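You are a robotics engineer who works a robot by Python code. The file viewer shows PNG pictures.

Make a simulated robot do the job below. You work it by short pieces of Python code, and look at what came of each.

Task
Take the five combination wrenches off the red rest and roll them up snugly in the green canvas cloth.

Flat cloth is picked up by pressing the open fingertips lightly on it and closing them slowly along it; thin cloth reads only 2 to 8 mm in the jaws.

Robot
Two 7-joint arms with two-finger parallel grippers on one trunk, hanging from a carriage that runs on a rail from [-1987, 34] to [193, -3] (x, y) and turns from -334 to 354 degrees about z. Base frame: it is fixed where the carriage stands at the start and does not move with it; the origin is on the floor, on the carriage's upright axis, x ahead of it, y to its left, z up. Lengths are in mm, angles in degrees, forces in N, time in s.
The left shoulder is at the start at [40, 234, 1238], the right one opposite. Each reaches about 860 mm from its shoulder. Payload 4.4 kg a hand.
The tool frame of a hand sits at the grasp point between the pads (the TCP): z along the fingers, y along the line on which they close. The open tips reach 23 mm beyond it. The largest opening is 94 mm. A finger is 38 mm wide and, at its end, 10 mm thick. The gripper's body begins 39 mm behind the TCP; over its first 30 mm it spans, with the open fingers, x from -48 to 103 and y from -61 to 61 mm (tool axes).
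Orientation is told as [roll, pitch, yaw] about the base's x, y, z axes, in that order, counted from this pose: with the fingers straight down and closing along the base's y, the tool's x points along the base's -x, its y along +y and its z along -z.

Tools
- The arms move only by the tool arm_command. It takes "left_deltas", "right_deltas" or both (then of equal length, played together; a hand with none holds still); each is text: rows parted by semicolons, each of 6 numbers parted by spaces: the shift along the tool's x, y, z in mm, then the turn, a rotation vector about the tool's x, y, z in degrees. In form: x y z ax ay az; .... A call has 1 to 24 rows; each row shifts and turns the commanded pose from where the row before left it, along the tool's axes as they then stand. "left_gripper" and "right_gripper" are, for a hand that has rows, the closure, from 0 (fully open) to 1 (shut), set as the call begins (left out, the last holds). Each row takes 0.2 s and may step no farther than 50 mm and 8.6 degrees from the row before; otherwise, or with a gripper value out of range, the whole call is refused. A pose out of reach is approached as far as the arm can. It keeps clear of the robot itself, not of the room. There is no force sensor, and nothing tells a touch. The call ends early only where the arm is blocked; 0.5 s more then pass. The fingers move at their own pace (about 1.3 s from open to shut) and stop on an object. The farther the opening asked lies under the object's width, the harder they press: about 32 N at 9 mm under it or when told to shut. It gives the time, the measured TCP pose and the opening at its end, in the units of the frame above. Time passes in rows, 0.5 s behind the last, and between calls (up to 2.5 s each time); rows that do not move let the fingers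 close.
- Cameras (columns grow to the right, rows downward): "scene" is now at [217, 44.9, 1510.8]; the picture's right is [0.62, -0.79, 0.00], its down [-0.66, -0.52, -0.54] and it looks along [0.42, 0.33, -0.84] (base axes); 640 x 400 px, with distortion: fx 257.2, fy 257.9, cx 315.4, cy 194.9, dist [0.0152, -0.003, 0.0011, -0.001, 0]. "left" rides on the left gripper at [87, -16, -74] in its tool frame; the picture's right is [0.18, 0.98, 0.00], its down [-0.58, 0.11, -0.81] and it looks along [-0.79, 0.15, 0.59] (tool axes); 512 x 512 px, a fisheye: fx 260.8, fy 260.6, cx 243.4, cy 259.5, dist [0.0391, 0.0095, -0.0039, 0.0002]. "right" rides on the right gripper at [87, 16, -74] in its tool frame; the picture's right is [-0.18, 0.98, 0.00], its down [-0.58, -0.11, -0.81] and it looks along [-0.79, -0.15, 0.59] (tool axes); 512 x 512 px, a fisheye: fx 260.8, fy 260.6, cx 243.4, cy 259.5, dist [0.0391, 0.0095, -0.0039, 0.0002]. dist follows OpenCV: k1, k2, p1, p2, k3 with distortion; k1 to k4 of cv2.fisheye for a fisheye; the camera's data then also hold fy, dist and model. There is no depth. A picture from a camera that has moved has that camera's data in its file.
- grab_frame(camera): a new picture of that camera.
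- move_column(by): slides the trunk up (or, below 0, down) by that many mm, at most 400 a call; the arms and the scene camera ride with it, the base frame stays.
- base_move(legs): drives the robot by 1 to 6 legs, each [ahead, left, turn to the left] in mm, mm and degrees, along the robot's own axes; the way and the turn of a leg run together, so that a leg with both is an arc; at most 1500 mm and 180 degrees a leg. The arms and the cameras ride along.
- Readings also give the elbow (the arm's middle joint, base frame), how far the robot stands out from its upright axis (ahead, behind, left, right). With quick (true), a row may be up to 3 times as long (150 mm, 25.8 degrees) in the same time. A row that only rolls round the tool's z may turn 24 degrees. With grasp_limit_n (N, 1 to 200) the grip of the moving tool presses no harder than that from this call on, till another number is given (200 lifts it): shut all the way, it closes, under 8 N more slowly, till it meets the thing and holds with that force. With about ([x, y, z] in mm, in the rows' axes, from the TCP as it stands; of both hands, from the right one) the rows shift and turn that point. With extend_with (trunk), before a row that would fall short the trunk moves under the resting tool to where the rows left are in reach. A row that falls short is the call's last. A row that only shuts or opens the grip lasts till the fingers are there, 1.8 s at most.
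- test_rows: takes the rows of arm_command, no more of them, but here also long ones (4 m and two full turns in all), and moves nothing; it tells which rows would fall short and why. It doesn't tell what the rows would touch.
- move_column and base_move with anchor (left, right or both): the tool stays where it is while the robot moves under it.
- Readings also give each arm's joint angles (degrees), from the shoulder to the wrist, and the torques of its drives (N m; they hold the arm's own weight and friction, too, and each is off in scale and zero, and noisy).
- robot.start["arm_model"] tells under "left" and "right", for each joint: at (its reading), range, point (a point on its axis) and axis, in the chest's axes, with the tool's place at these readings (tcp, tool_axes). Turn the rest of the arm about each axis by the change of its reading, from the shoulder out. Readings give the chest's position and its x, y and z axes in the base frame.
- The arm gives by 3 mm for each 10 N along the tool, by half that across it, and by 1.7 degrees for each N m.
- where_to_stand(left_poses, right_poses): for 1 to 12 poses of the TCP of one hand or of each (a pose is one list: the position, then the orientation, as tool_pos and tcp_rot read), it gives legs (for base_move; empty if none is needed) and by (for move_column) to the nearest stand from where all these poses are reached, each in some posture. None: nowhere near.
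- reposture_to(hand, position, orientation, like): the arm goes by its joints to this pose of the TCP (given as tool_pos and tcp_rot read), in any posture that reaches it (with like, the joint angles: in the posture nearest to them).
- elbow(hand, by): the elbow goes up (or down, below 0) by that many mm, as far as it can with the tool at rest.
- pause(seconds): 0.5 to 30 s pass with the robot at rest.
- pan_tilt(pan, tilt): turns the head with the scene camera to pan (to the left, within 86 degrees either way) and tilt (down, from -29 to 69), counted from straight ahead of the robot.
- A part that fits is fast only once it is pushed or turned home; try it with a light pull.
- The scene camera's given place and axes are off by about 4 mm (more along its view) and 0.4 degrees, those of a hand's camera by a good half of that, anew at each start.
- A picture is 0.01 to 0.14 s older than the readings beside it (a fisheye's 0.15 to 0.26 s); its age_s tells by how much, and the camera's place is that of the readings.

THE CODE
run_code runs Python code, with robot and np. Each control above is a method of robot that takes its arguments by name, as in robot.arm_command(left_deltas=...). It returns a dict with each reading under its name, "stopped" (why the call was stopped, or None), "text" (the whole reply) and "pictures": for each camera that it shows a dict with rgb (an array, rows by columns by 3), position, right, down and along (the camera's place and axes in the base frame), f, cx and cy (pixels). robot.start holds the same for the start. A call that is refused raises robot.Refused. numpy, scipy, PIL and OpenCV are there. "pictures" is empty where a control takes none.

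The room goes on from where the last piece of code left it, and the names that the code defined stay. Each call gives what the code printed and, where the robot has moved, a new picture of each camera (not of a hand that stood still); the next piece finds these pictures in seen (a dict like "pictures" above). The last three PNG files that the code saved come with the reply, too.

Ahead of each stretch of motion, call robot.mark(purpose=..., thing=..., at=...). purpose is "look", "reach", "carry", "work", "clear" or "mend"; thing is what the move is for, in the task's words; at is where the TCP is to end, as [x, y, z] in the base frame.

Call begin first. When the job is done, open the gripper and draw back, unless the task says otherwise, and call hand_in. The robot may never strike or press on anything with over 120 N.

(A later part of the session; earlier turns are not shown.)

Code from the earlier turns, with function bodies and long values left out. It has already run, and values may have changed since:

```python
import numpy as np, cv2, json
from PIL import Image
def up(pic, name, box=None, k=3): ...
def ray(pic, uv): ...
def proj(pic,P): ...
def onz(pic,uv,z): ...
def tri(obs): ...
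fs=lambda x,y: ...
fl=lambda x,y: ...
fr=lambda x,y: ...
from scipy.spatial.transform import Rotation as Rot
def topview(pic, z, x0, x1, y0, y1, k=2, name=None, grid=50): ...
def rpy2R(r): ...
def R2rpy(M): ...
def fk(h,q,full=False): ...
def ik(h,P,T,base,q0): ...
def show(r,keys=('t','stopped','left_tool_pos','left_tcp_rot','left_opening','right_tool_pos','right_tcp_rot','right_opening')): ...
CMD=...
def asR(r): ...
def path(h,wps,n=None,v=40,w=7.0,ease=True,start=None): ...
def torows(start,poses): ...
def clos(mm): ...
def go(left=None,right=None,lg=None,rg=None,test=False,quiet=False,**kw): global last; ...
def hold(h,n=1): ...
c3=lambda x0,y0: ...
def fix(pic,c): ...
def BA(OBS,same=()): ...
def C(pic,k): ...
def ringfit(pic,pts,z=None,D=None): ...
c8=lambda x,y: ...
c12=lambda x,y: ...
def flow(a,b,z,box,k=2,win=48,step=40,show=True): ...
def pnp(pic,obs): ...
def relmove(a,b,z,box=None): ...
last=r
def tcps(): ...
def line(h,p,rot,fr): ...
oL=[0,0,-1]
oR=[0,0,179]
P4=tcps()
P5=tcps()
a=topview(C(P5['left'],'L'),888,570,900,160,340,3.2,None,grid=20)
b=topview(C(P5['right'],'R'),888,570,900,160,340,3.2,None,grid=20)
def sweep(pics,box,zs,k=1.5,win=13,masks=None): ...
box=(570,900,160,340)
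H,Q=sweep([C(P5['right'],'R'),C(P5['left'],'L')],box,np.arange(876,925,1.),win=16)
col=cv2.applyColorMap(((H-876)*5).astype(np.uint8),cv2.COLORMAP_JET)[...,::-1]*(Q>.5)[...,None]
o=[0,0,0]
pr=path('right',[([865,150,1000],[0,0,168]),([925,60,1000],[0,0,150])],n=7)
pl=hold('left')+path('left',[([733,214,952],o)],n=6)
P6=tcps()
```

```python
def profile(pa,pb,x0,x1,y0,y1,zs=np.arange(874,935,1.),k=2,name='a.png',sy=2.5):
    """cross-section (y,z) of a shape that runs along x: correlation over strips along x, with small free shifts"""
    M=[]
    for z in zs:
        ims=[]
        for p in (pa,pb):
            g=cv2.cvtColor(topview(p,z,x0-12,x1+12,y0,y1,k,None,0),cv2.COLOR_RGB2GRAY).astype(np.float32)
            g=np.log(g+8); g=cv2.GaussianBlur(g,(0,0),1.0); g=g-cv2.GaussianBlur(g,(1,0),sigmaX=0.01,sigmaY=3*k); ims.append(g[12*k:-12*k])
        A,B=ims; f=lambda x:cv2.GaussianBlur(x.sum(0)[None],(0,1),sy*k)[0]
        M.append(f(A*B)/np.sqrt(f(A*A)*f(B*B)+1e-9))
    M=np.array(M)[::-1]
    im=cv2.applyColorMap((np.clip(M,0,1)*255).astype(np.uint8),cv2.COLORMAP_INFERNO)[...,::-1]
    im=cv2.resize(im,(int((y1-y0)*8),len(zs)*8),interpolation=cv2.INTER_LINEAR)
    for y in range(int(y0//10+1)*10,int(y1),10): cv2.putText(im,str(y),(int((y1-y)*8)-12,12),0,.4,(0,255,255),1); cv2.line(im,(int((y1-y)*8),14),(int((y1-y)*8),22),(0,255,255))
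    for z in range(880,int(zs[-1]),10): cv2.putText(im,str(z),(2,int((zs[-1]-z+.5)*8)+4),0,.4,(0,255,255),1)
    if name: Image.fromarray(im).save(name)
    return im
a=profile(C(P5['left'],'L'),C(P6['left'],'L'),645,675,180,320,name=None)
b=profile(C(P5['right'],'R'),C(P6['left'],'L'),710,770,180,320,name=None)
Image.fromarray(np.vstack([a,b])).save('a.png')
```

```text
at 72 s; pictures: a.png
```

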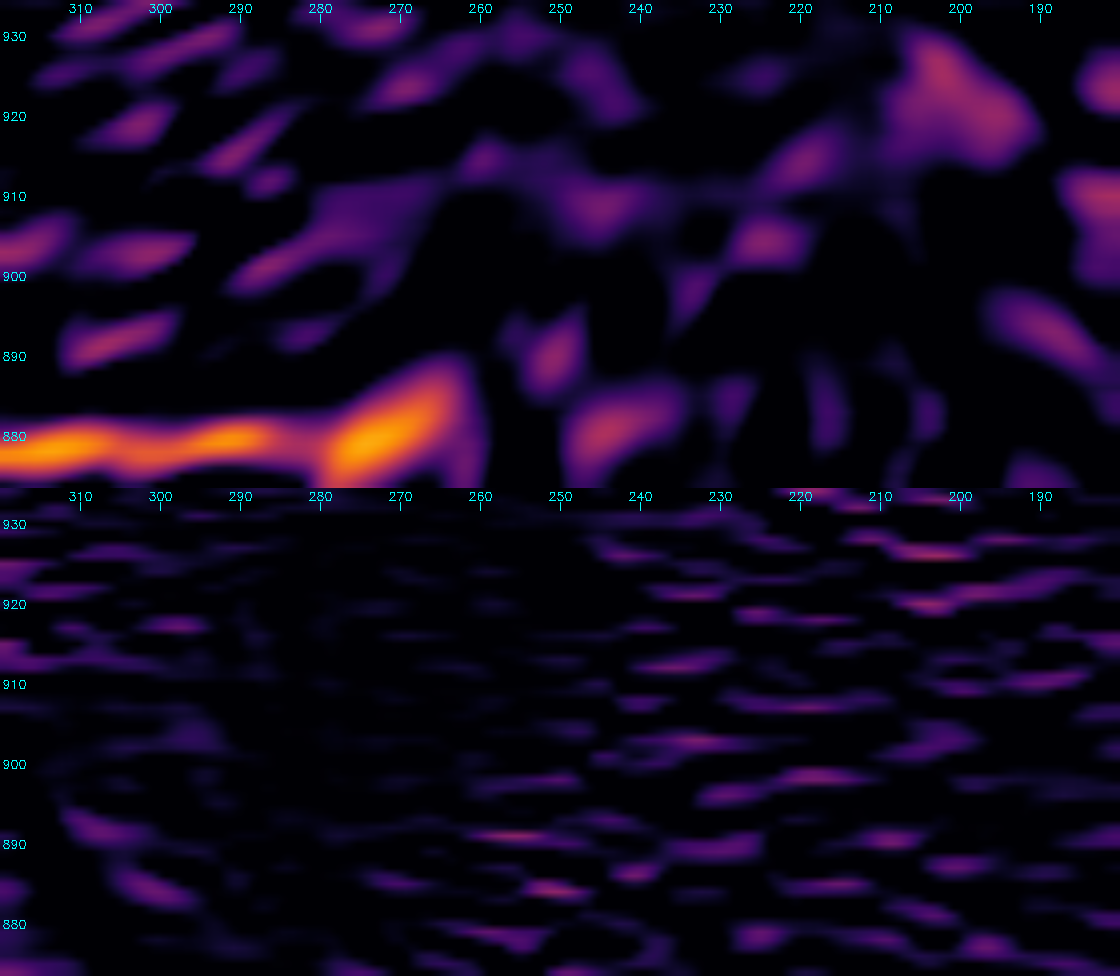

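```python
pl=path('left',[([733,214.5,907],o)],n=4)
pr=path('right',[([925,70,985],Rot.from_euler('z',-8,degrees=True).as_matrix()@rpy2R([0,0,150])@Rot.from_euler('y',-18,degrees=True).as_matrix())],n=4)
print(R2rpy(pr[-1][1]).round(0), pr[-1][1][:,2].round(2))
r=go(pl)
def look(box=(100,20,420,300),k=4,name='a.png'):
    g=robot.grab_frame(camera='left')['pictures']['left']; up(g,name,box,k)
    print('cam TCP',(g['position']-CMD['left'][1]@[87,-16,-74]).round(1)); return g
g7=look()
```

```text
[  0. -18. 142.] [-0.24  0.19 -0.95]
t 72.9 n 4 left pos [733.9, 214.4, 905.3] rot [0.0, -0.3, 0.2] open 59.9 err [ 0.9 -0.1 -1.7] q [68.0, 0.0, -82.0, 59.0, 67.0, -85.0, 31.0] tq [23.18, -3.04, 6.55, 1.62, -0.07, -0.28, 0.17]
cam TCP [732.7 213.9 904.8]
at 73 s; pictures: scene, left, a.png
```

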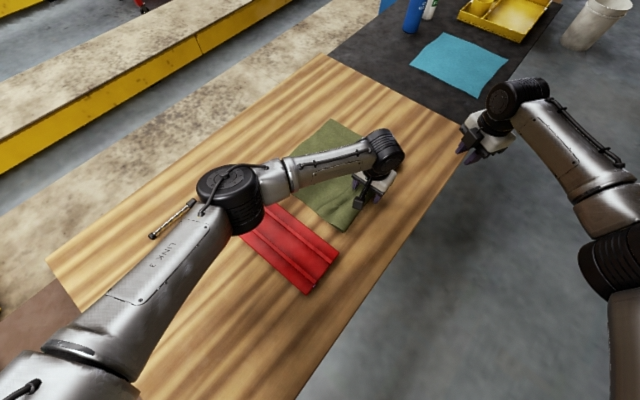

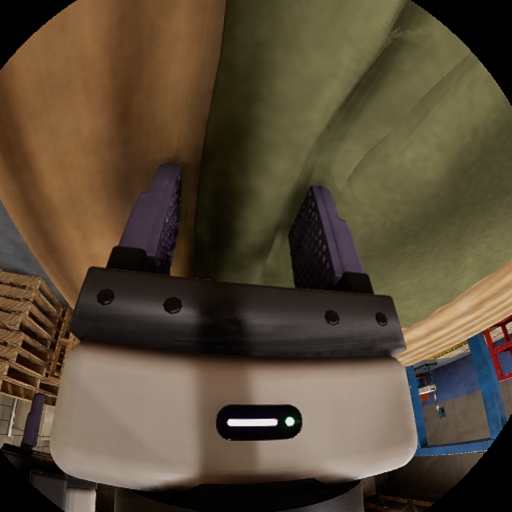

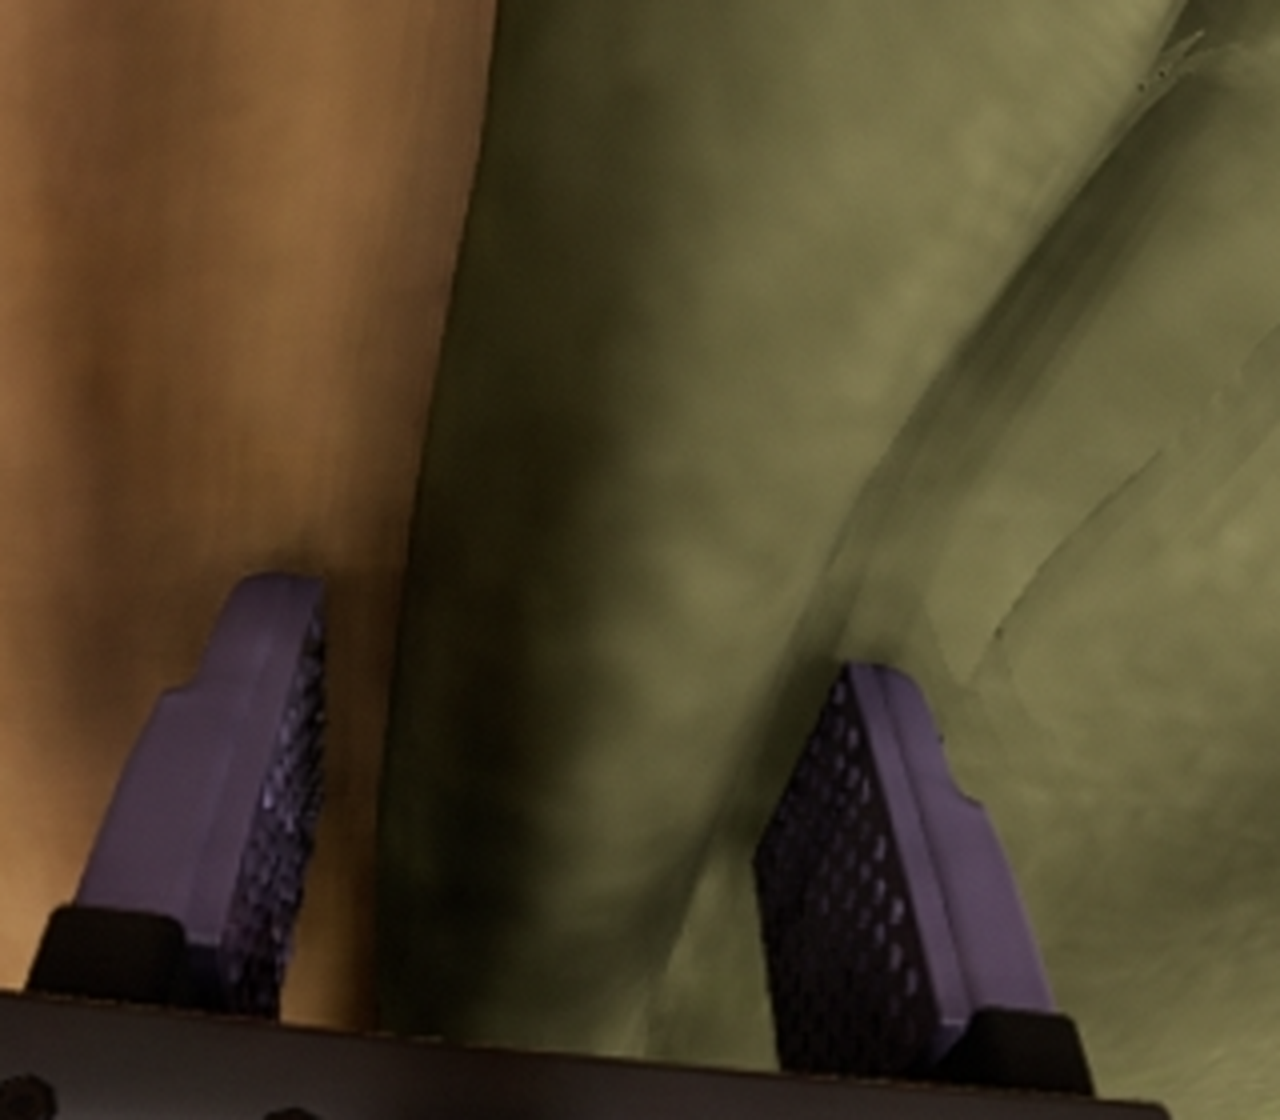

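```python
robot.mark(purpose='work',thing='wrenches in the green canvas cloth',at=[733,214.5,907])
r=go(hold('left'),lg=1.0,grasp_limit_n=12)
g8=look()
```

```text
t 77.3 n 1 left pos [734.2, 214.2, 905.7] rot [0.0, 0.1, 0.1] open 14.8 err [ 1.2 -0.3 -1.3] q [68.0, 0.0, -82.0, 58.0, 67.0, -86.0, 31.0] tq [23.56, -3.31, 7.27, 1.35, -0.12, -0.25, 0.26]
cam TCP [732.9 212.3 906.1]
at 77 s; pictures: scene, left, a.png
```

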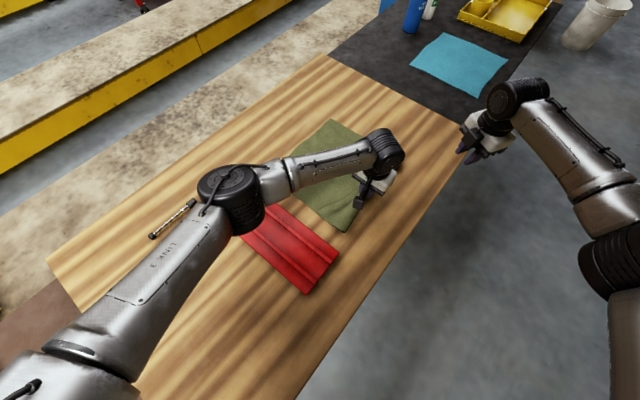

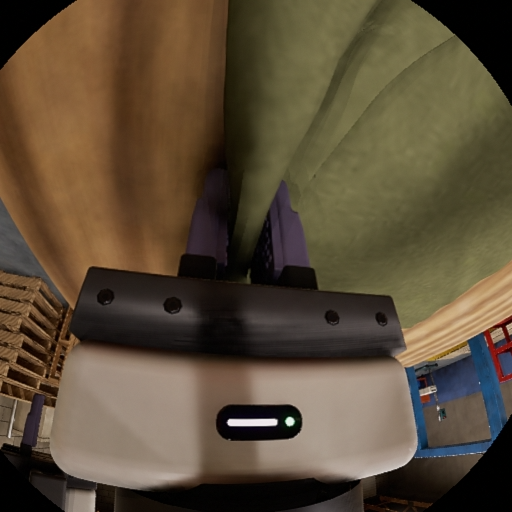

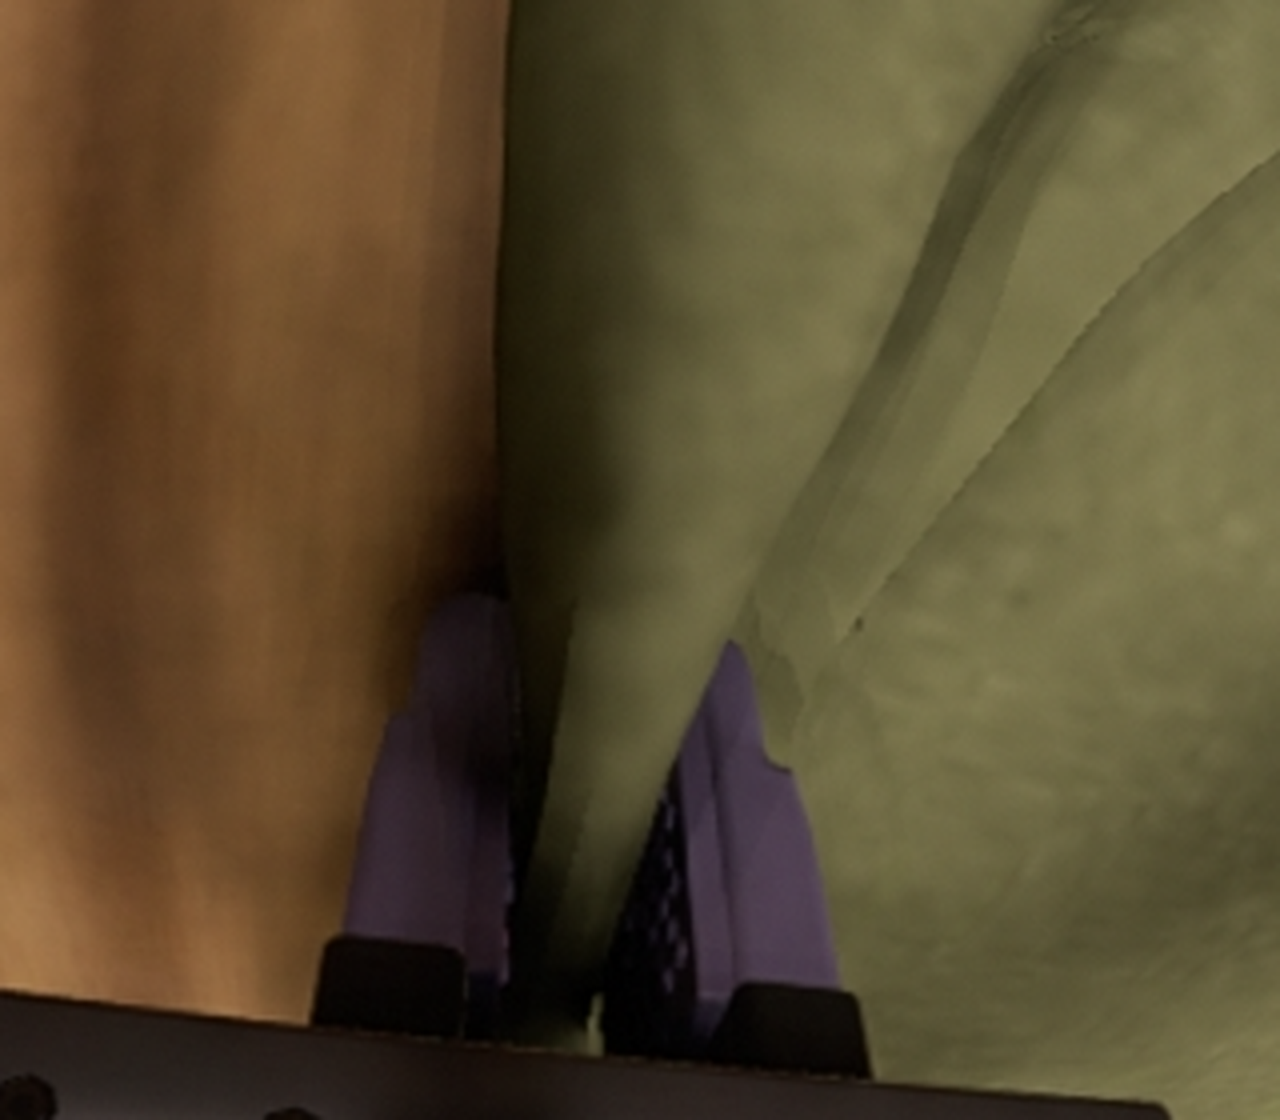

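```python
topview(C(seen['scene'],'S'),881,560,920,40,500,2.2,'a.png',grid=50)
topview(C(g8,'L'),882,630,900,170,500,3,'b.png',grid=20)
for base in ([190,-2.5,36,1238],[190,-2.5,40,1238],[190,-2.5,40,1180]):
    print(base)
    for h,x,rr in (('left',660,[0,0,0]),('right',805,[0,0,180])):
        q=np.array(last[h+'_joint angles'])
        for y,z in ((350,904),(320,904),(240,1040),(130,1080),(30,1020),(-25,945)):
            q,e,el=ik(h,[x,y,z],rpy2R(rr),base,q); print('  ',h,y,z,q.round(0),round(e,1),el.round(0))
```

```text
[190, -2.5, 36, 1238]
   left 350 904 [ 74.  10. -93.  68.  77. -79.  24.] 0.0 [ 356.  449. 1134.]
   left 320 904 [ 74.   8. -94.  70.  77. -79.  27.] 0.0 [ 363.  440. 1133.]
   left 240 1040 [ 91.   4. -98.  80.  92. -83.  40.] 0.0 [ 393.  425. 1241.]
   left 130 1080 [ 96.  -8. -96.  79.  97. -84.  50.] 0.0 [ 428.  359. 1271.]
   left 30 1020 [ 86. -20. -95.  71.  88. -85.  56.] 0.0 [ 453.  281. 1211.]
   left -25 945 [ 68. -23. -90.  69.  68. -89.  56.] 24.0 [ 437.  250. 1114.]
   right 350 904 [  74.   -8.  -74.   12.   69.  -78. -125.] 1.6 [ 600.  105. 1145.]
   right 320 904 [  73.    6.  -85.   38.   77.  -79. -112.] 0.0 [ 658.   36. 1134.]
   right 240 1040 [ 90.  26. -95.  72.  91. -84. -99.] 0.0 [ 724.  -75. 1232.]
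   right 130 1080 [ 96.  44. -98.  91.  94. -86. -97.] 0.0 [ 735. -189. 1262.]
   right 30 1020 [  86.   58.  -93.  102.   86.  -84. -100.] 0.0 [ 718. -283. 1220.]
   right -25 945 [  71.   64.  -86.  103.   79.  -79. -104.] 0.0 [ 696. -325. 1177.]
[190, -2.5, 40, 1238]
   left 350 904 [ 74.   4. -92.  62.  77. -80.  20.] 0.0 [ 350.  430. 1131.]
   left 320 904 [ 74.   2. -93.  65.  77. -80.  24.] 0.0 [ 356.  422. 1131.]
   left 240 1040 [ 91.  -2. -97.  76.  92. -84.  37.] 0.0 [ 383.  410. 1238.]
   left 130 1080 [ 95. -13. -95.  75.  96. -85.  47.] 0.0 [ 416.  346. 1267.]
   left 30 1020 [ 81. -23. -90.  70.  81. -90.  53.] 8.6 [ 434.  280. 1184.]
   left -25 945 [ 67. -23. -90.  72.  66. -88.  55.] 45.4 [ 417.  265. 1107.]
   right 350 904 [  73.    6.  -83.   33.   76.  -79. -113.] 0.0 [ 655.   68. 1134.]
   right 320 904 [  73.   14.  -86.   47.   78.  -79. -107.] 0.0 [ 685.   24. 1135.]
   right 240 1040 [ 90.  33. -96.  77.  91. -84. -96.] 0.0 [ 739.  -79. 1234.]
   right 130 1080 [ 96.  50. -97.  95.  93. -87. -95.] 0.0 [ 745. -191. 1260.]
   right 30 1020 [ 84.  65. -91. 105.  86. -84. -99.] 0.0 [ 724. -285. 1217.]
   right -25 945 [  67.   70.  -83.  106.   78.  -78. -103.] 0.0 [ 701. -326. 1180.]
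[190, -2.5, 40, 1180]
   left 350 904 [ 81.   5. -95.  67.  84. -82.  22.] 0.0 [ 351.  444. 1117.]
   left 320 904 [ 81.   4. -95.  69.  83. -81.  26.] 0.0 [ 358.  435. 1118.]
   left 240 1040 [ 97.  -2. -97.  76.  99. -85.  37.] 0.0 [ 381.  409. 1224.]
   left 130 1080 [102. -13. -94.  74. 103. -87.  46.] 0.0 [ 411.  342. 1254.]
   left 30 1020 [ 90. -23. -90.  71.  90. -89.  54.] 8.4 [ 437.  282. 1182.]
   left -25 945 [ 77. -23. -90.  75.  76. -88.  58.] 45.8 [ 430.  276. 1102.]
   right 350 904 [  79.   10.  -87.   42.   82.  -83. -108.] 0.0 [ 676.   53. 1111.]
   right 320 904 [  80.   17.  -90.   53.   84.  -82. -103.] 0.0 [ 700.   14. 1115.]
   right 240 1040 [ 97.  33. -98.  77.  96. -87. -96.] 0.0 [ 738.  -80. 1214.]
   right 130 1080 [ 104.   49. -100.   94.   99.  -90.  -96.] 0.0 [ 741. -191. 1237.]
   right 30 1020 [ 94.  65. -95. 106.  91. -88. -99.] 0.0 [ 724. -287. 1190.]
   right -25 945 [  77.   72.  -86.  109.   83.  -83. -103.] 0.0 [ 702. -332. 1149.]
at 77 s; pictures: a.png, b.png
```

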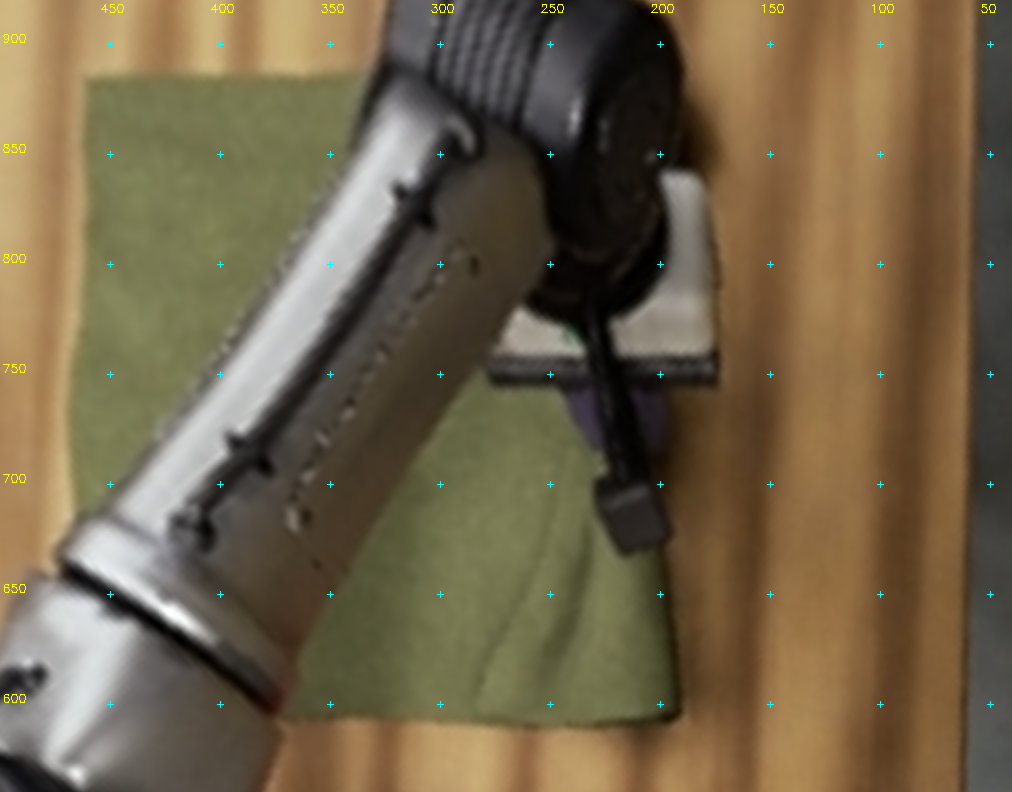

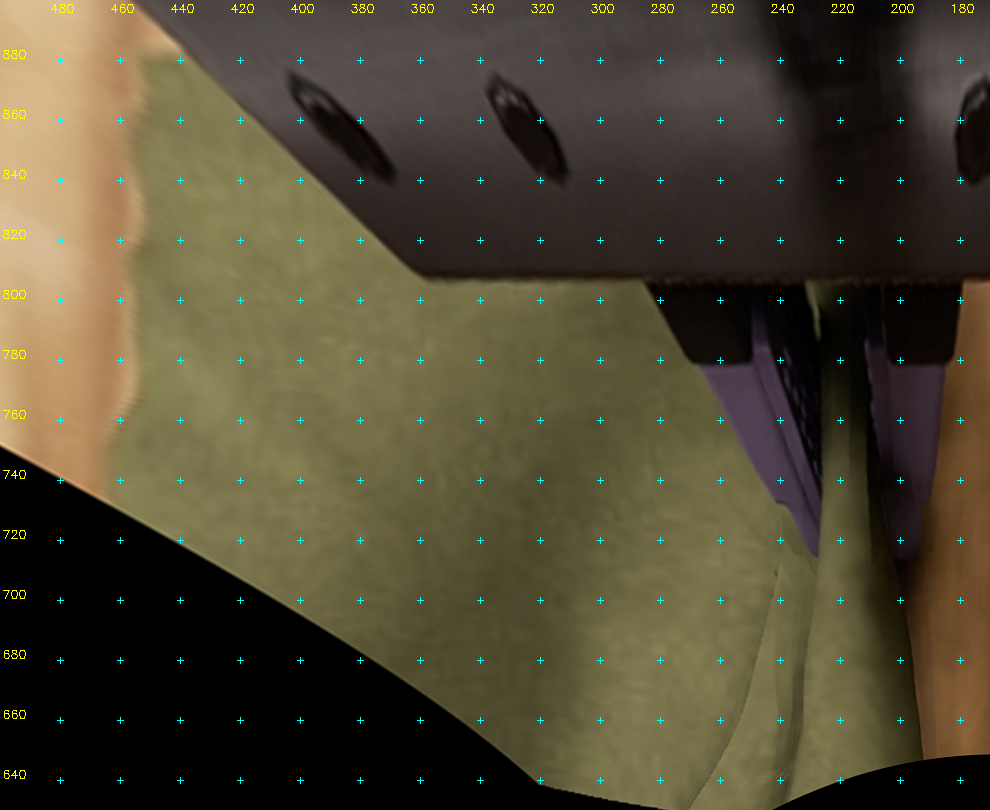

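```python
robot.mark(purpose='work',thing='wrenches in the green canvas cloth',at=[733,150,906])
pl=path('left',[([733,208,909],o),([733,158,909],o),([733,150,906.5],o)],n=7)
r=go(pl,lg=1.0,grasp_limit_n=18)
g9=look()
topview(C(seen['scene'],'S'),881,560,920,40,500,2.2,'b.png',grid=50);
```

```text
t 79.0 n 7 left pos [733.4, 148.4, 907.2] rot [0.1, 0.1, 0.1] open 14.7 err [ 0.4 -1.6  0.7] q [68.0, -6.0, -82.0, 57.0, 66.0, -86.0, 36.0] tq [23.54, -4.69, 7.0, 2.55, -0.16, -0.1, 0.22]
cam TCP [733.  147.2 908.5]
at 79 s; pictures: scene, left, a.png, b.png
```

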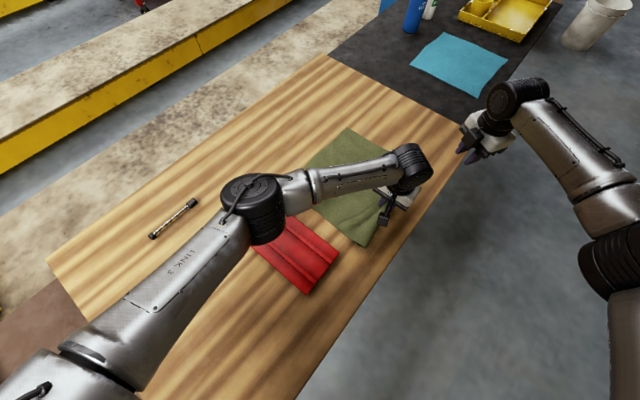

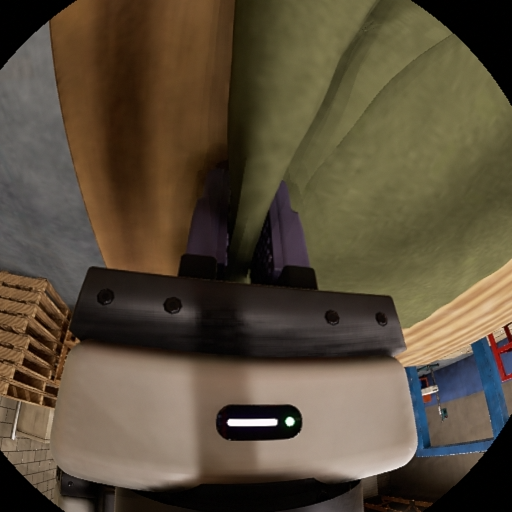

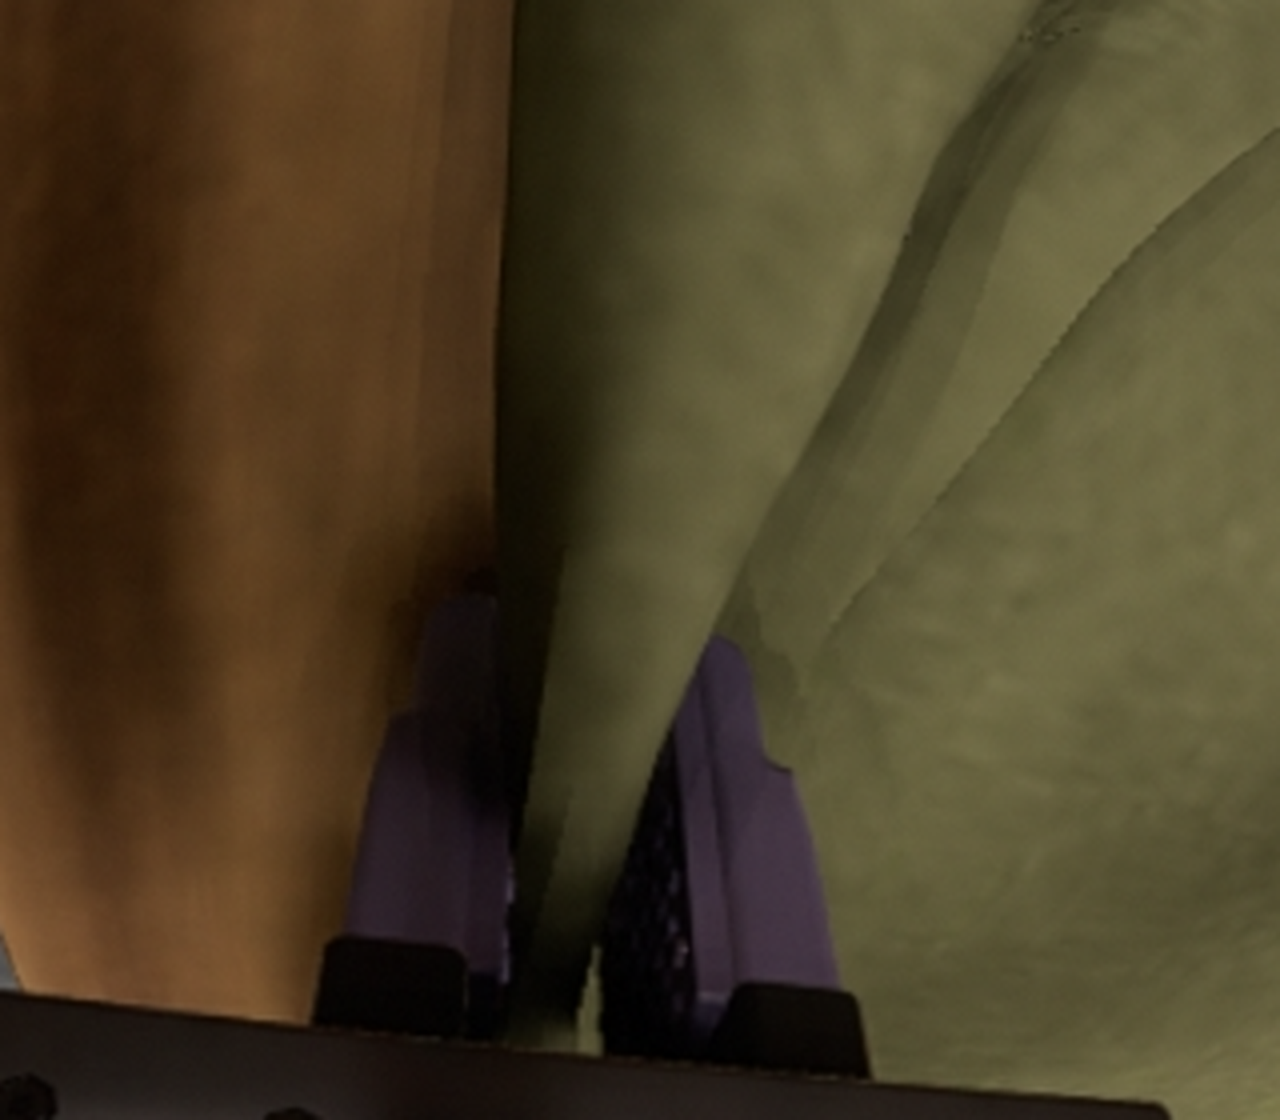

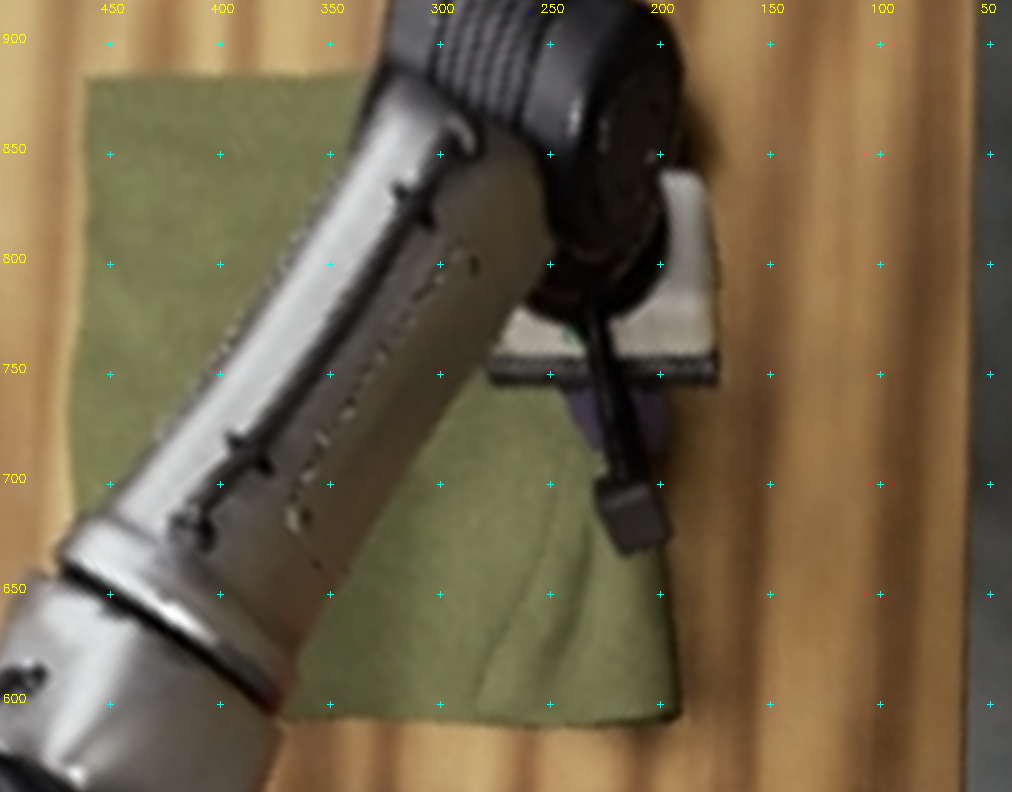

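```python
robot.mark(purpose='clear',thing='wrenches in the green canvas cloth',at=[725,160,962])
pl=[(np.array(p,float),rpy2R(o)) for p in ([733,150,906.5],[733,150,907],[733,150,908],[733,150,918],[733,151,938],[730,155,955],[725,160,962])]
r=go(pl,lg=clos(42))
gA=look()
def baseturn(a,**kw):
    global last
    h0=last['robot x, y, heading'][2]; c=np.array([185,-2.2,0])
    r=robot.base_move(legs=[[0,0,a]],**kw); last=r
    d=r['robot x, y, heading'][2]-h0; Rz=Rot.from_euler('z',d,degrees=True).as_matrix()
    for h in CMD:
        if kw.get('anchor') not in (h,'both'): CMD[h]=[Rz@(CMD[h][0]-c)+c,Rz@CMD[h][1]]
        print(h,'cmd',CMD[h][0].round(1),R2rpy(CMD[h][1]).round(1),'read',r[h+'_tool_pos'],r[h+'_tcp_rot'])
    print(r['stopped'],r['robot x, y, heading'],r['chest position'])
robot.mark(purpose='reach',thing='free end of the green canvas cloth',at=[665,294,962])
baseturn(15)
gs=robot.grab_frame(camera='scene')['pictures']['scene']
P7=tcps()
topview(C(gs,'S'),881,560,920,40,460,2.2,'b.png',grid=20)
a=topview(C(P7['left'],'L'),881,570,900,100,420,2.2,None,grid=20);b=topview(C(P7['right'],'R'),881,570,900,100,420,2.2,None,grid=20)
Image.fromarray(np.hstack([a,b])).save('c.png')
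```

```text
t 81.8 n 7 left pos [727.1, 158.8, 962.2] rot [0.1, 0.1, 0.1] open 41.6 err [ 2.1 -1.2  0.2] q [72.0, -3.0, -80.0, 65.0, 69.0, -92.0, 39.0] tq [23.11, -3.74, 7.53, 1.64, -0.01, -0.26, 0.09]
cam TCP [726.8 158.1 962.3]
left cmd [664.6 294.2 962. ] [ 0.  0. 15.] read [666.8, 292.0, 962.3] [0.0, 0.1, 15.1]
right cmd [ 883.7  249.4 1000. ] [  0.   0. 165.] read [886.1, 248.1, 999.9] [-0.1, 0.0, 164.8]
None [185.6, -4.7, 41.7] [185.6, -3.1, 1238.2]
left cam TCP [666.4 291.6 962.3] cmd [664.6 294.2 962. ]
right cam TCP [ 885.1  246.7 1000.6] cmd [ 883.7  249.4 1000. ]
at 83 s; pictures: scene, right, left, a.png, b.png, c.png
```

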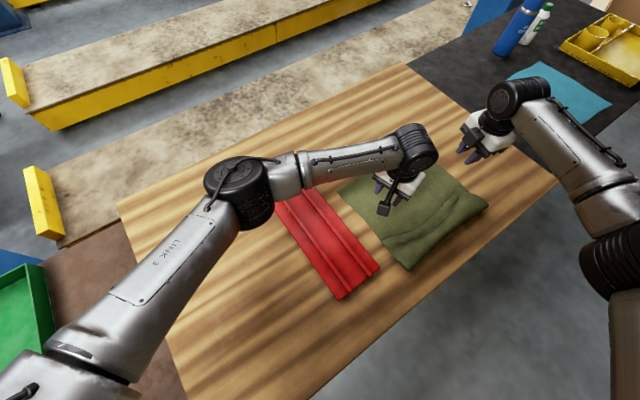

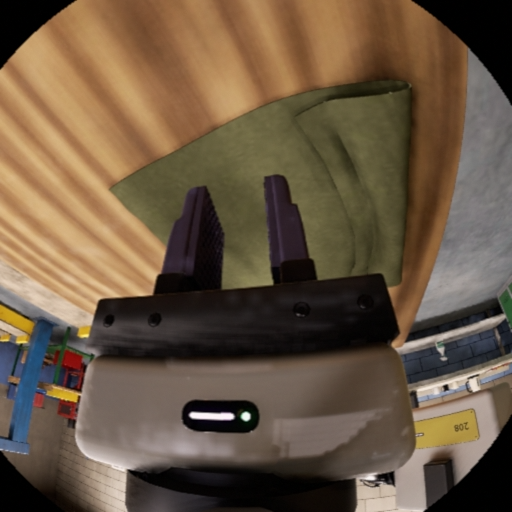

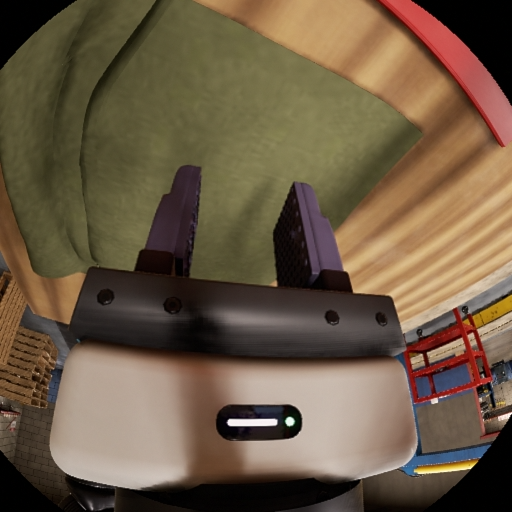

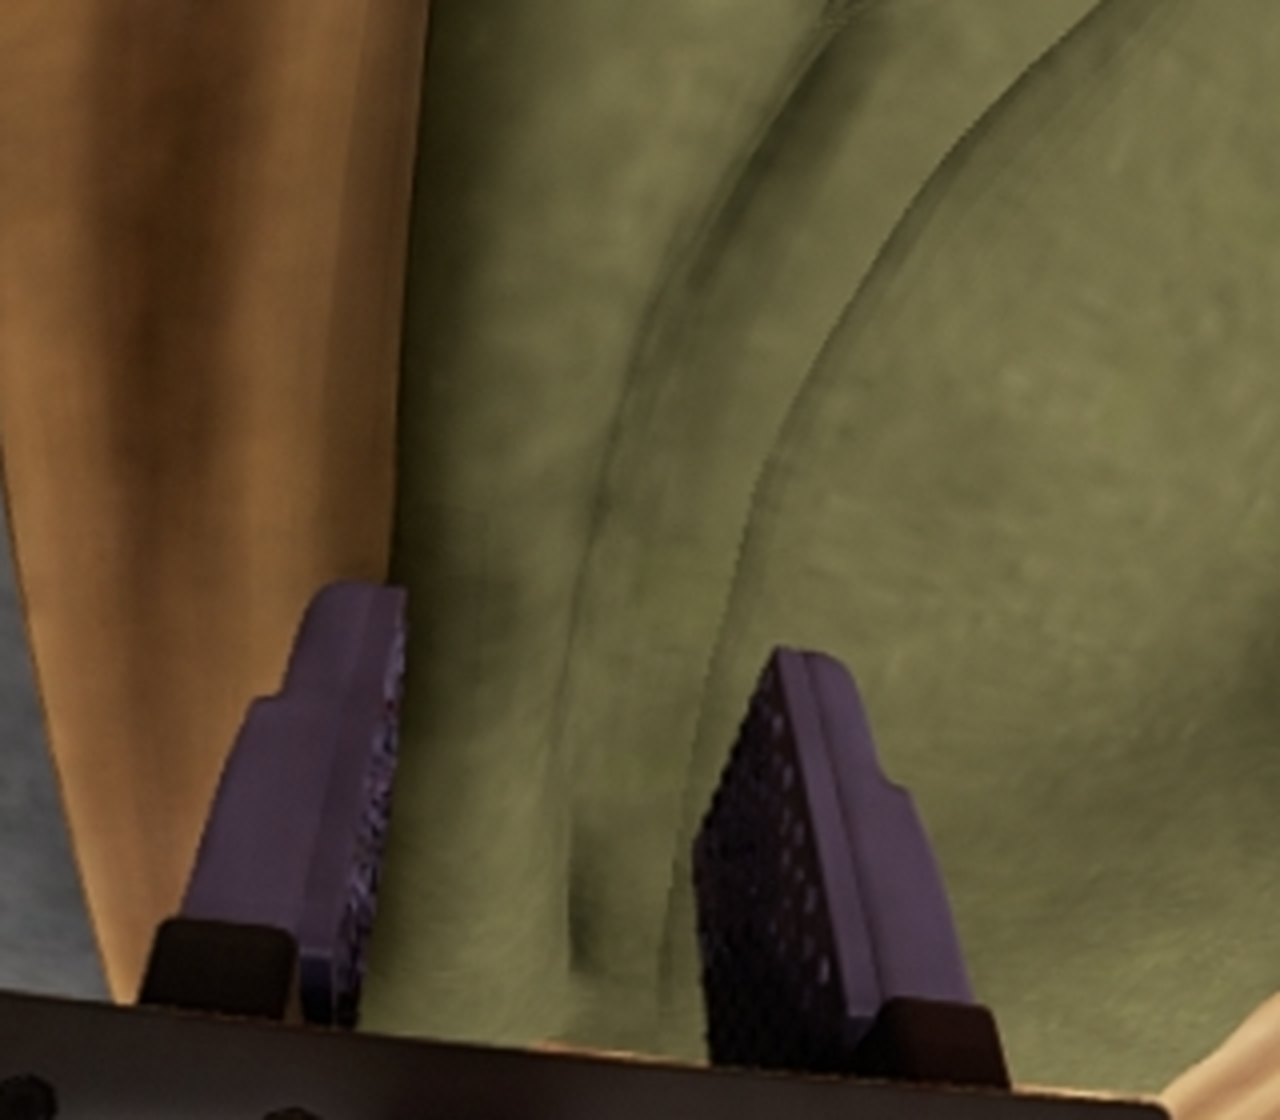

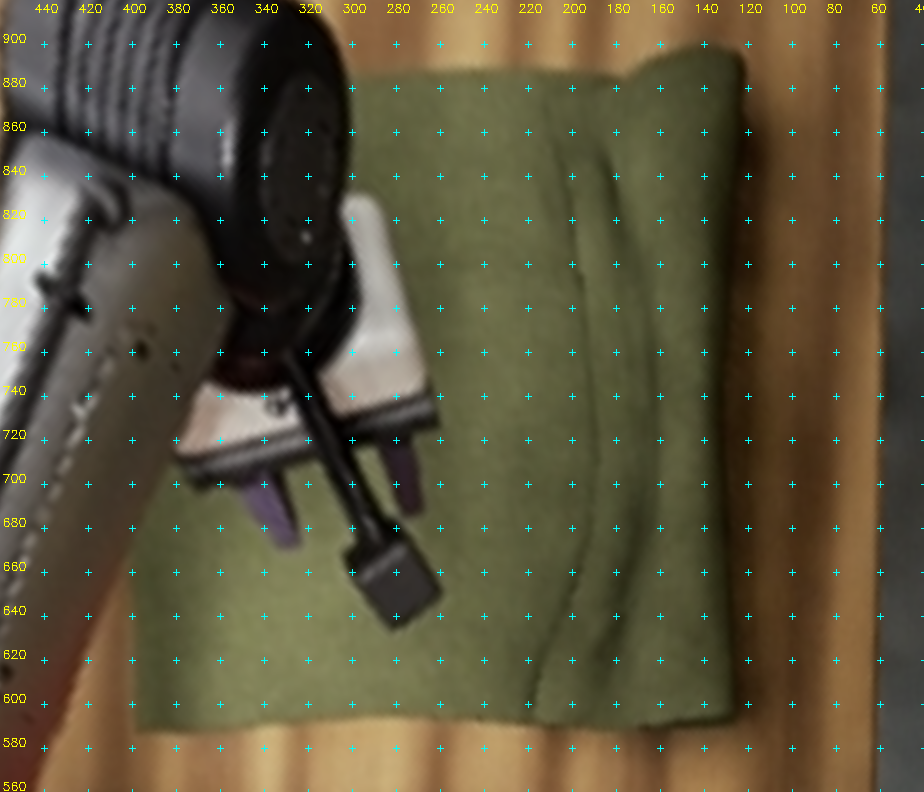

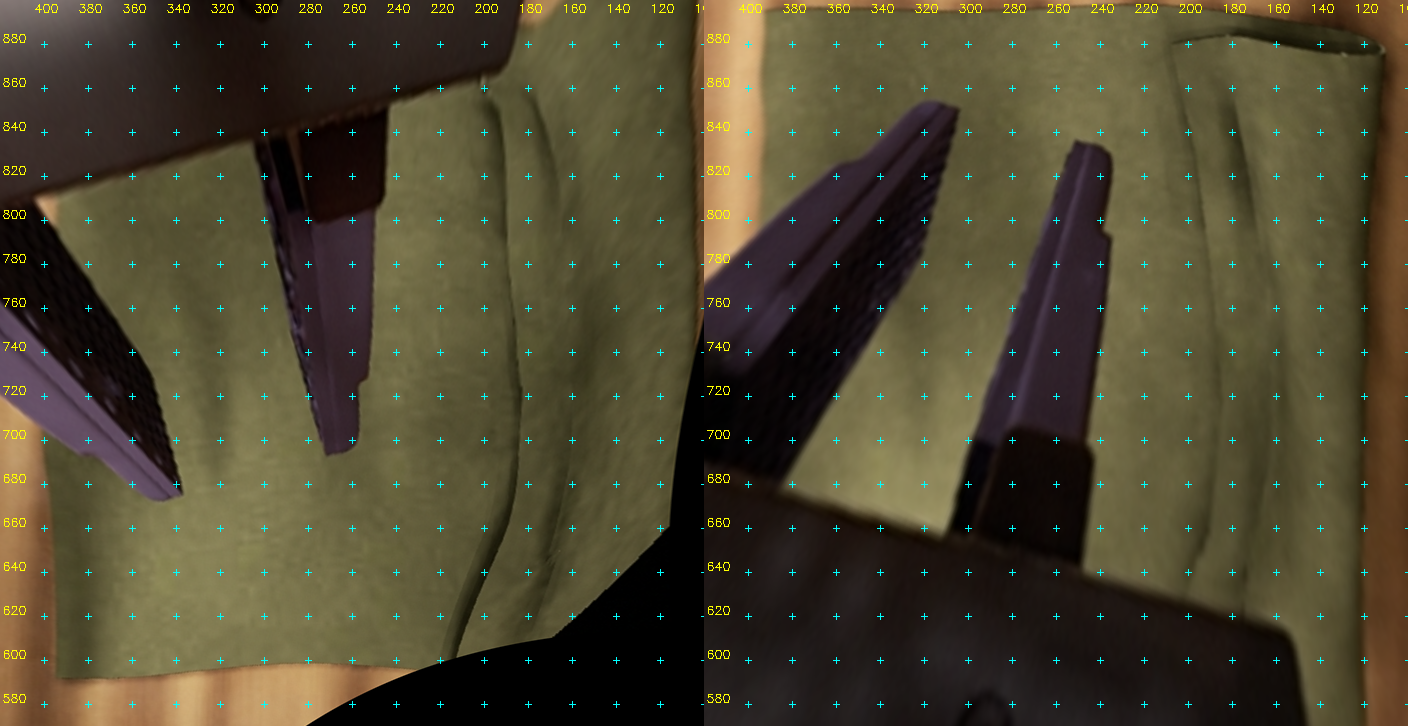

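```python
CMD['left'][0]+=[1.5,-1.5,0]; CMD['right'][0]+=[1.5,-1.8,0]
p=C(P7['right'],'R'); up(P7['right'],'a.png',(370,330,512,512),6)
for uv in ((412,404),(450,396),(490,388)):
    d=ray(p,uv); o_=p['position']; t=np.linalg.norm(o_[:2]-[185,-3])/np.linalg.norm(d[:2]); print(uv,(o_+d*t).round(0),(o_+d*(t-100)).round(0))
for base in ([185.6,-3.1,41.7,1238],[185.6,-3.1,41.7,1198]):
  for h,x,rr in (('left',655,[0,0,0]),('right',805,[0,0,180])):
        q=np.array(last[h+'_joint angles'])
        for y,z in ((364,904),(290,1010),(165,1055),(70,1020),(45,1000)):
            q,e,el=ik(h,[x,y,z],rpy2R(rr),base,q); print('  ',h,y,z,q.round(0),round(e,1),el.round(0))
pl=path('left',[([655,364,918],[0,0,0])],n=6); pr=path('right',[([805,363,918],[0,0,180])],n=6)
go(pl+[(np.array([655,364,902.]),rpy2R([0,0,0]))],pr+[(np.array([805,363,902.]),rpy2R([0,0,180]))],test=True)
```

```text
(412, 404) [ 165.   93. 1062.] [ 264.  107. 1063.]
(450, 396) [ 187.  -11. 1067.] [ 283.   16. 1068.]
(490, 388) [ 223. -112. 1079.] [ 315.  -73. 1079.]
   left 364 904 [ 73.   2. -91.  59.  77. -80.  16.] 0.0 [ 340.  424. 1131.]
   left 290 1010 [ 87.  -0. -96.  71.  89. -83.  30.] 0.0 [ 359.  424. 1212.]
   left 165 1055 [ 92. -11. -96.  74.  93. -85.  43.] 0.0 [ 397.  364. 1246.]
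   left 70 1020 [ 86. -22. -95.  69.  87. -85.  50.] 0.0 [ 421.  297. 1209.]
   left 45 1000 [ 78. -23. -90.  69.  77. -90.  51.] 8.0 [ 418.  284. 1166.]
   right 364 904 [  73.    5.  -80.   27.   75.  -79. -116.] 0.0 [ 640.   90. 1136.]
   right 290 1010 [ 86.  27. -93.  66.  89. -84. -99.] 0.0 [ 724.  -25. 1209.]
   right 165 1055 [ 92.  47. -96.  91.  91. -85. -95.] 0.0 [ 747. -156. 1244.]
   right 70 1020 [ 85.  61. -92. 102.  86. -84. -97.] 0.0 [ 734. -247. 1219.]
   right 45 1000 [ 80.  64. -90. 104.  84. -83. -98.] 0.0 [ 727. -269. 1207.]
   left 364 904 [ 78.   3. -93.  62.  81. -81.  18.] 0.0 [ 341.  436. 1120.]
   left 290 1010 [ 91.   0. -97.  72.  93. -84.  30.] 0.0 [ 359.  426. 1203.]
   left 165 1055 [ 97. -11. -95.  74.  98. -85.  43.] 0.0 [ 395.  363. 1238.]
   left 70 1020 [ 92. -22. -94.  70.  93. -86.  50.] 0.0 [ 422.  298. 1204.]
   left 45 1000 [ 84. -23. -90.  70.  84. -90.  52.] 7.8 [ 423.  288. 1163.]
   right 364 904 [  77.    8.  -84.   35.   80.  -82. -111.] 0.0 [ 660.   76. 1118.]
   right 290 1010 [ 90.  27. -95.  67.  92. -86. -99.] 0.0 [ 726.  -26. 1196.]
   right 165 1055 [ 97.  47. -98.  91.  95. -87. -95.] 0.0 [ 746. -156. 1229.]
   right 70 1020 [ 92.  61. -95. 103.  90. -87. -97.] 0.0 [ 734. -249. 1201.]
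   right 45 1000 [ 87.  65. -92. 105.  88. -86. -98.] 0.0 [ 727. -272. 1188.]
7 every row is in reach
at 83 s; pictures: scene, a.png
```

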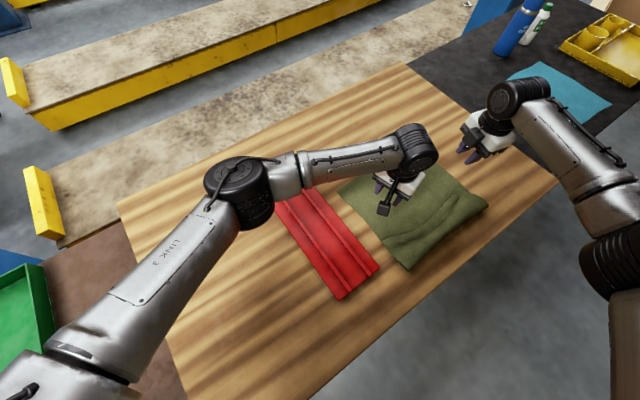

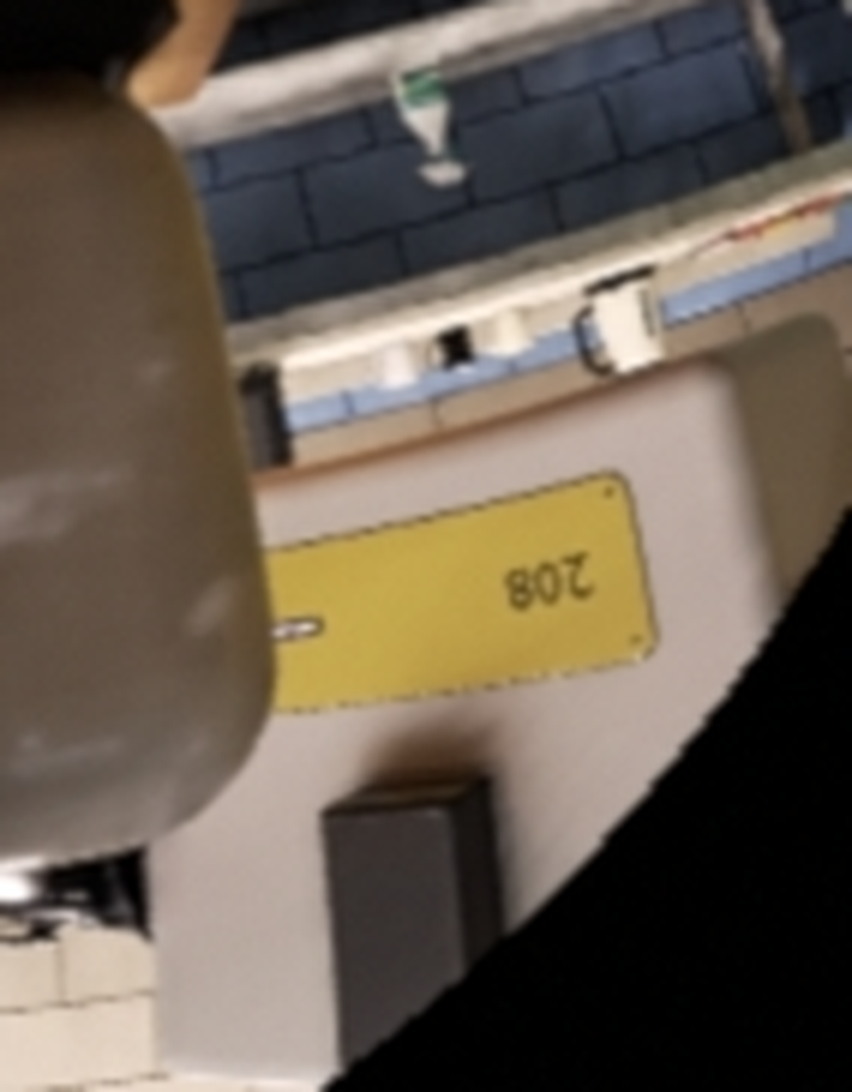

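```python
oL=[0,0,0]; oR=[0,0,180]
robot.mark(purpose='reach',thing='free end of the green canvas cloth',at=[651,364,904])
pl=path('left',[([652,356,935],[0,0,2]),([651,364,915],oL)],n=7); pr=path('right',[([814,350,942],[0,0,178]),([806,363,915],oR)],n=7)
r=go(pl,pr,lg=clos(38),rg=clos(38))
P0=tcps()
a=topview(C(P0['left'],'L'),881,570,700,300,430,4,None,grid=10);b=topview(C(P0['right'],'R'),881,765,895,300,430,4,None,grid=10)
Image.fromarray(np.hstack([a,b])).save('a.png')
```

```text
t 85.0 n 7 left pos [650.0, 363.1, 916.8] rot [-0.1, 0.2, 0.3] open 37.8 err [-1.  -0.9  1.8] q [69.0, 3.0, -82.0, 61.0, 69.0, -86.0, 16.0] tq [23.97, -3.26, 7.34, 1.71, -0.11, -0.17, 0.22]
t 85.0 n 7 right pos [804.7, 363.8, 914.9] rot [0.1, 0.3, 179.8] open 38.3 err [-1.3  0.8 -0.1] q [75.0, 6.0, -83.0, 29.0, 78.0, -79.0, -114.0] tq [28.07, 0.53, 5.01, 1.56, 0.08, 0.17, 0.15]
left cam TCP [650.9 362.7 917.8] cmd [651. 364. 915.]
right cam TCP [805.3 363.2 915.4] cmd [806. 363. 915.]
at 85 s; pictures: scene, right, left, a.png
```

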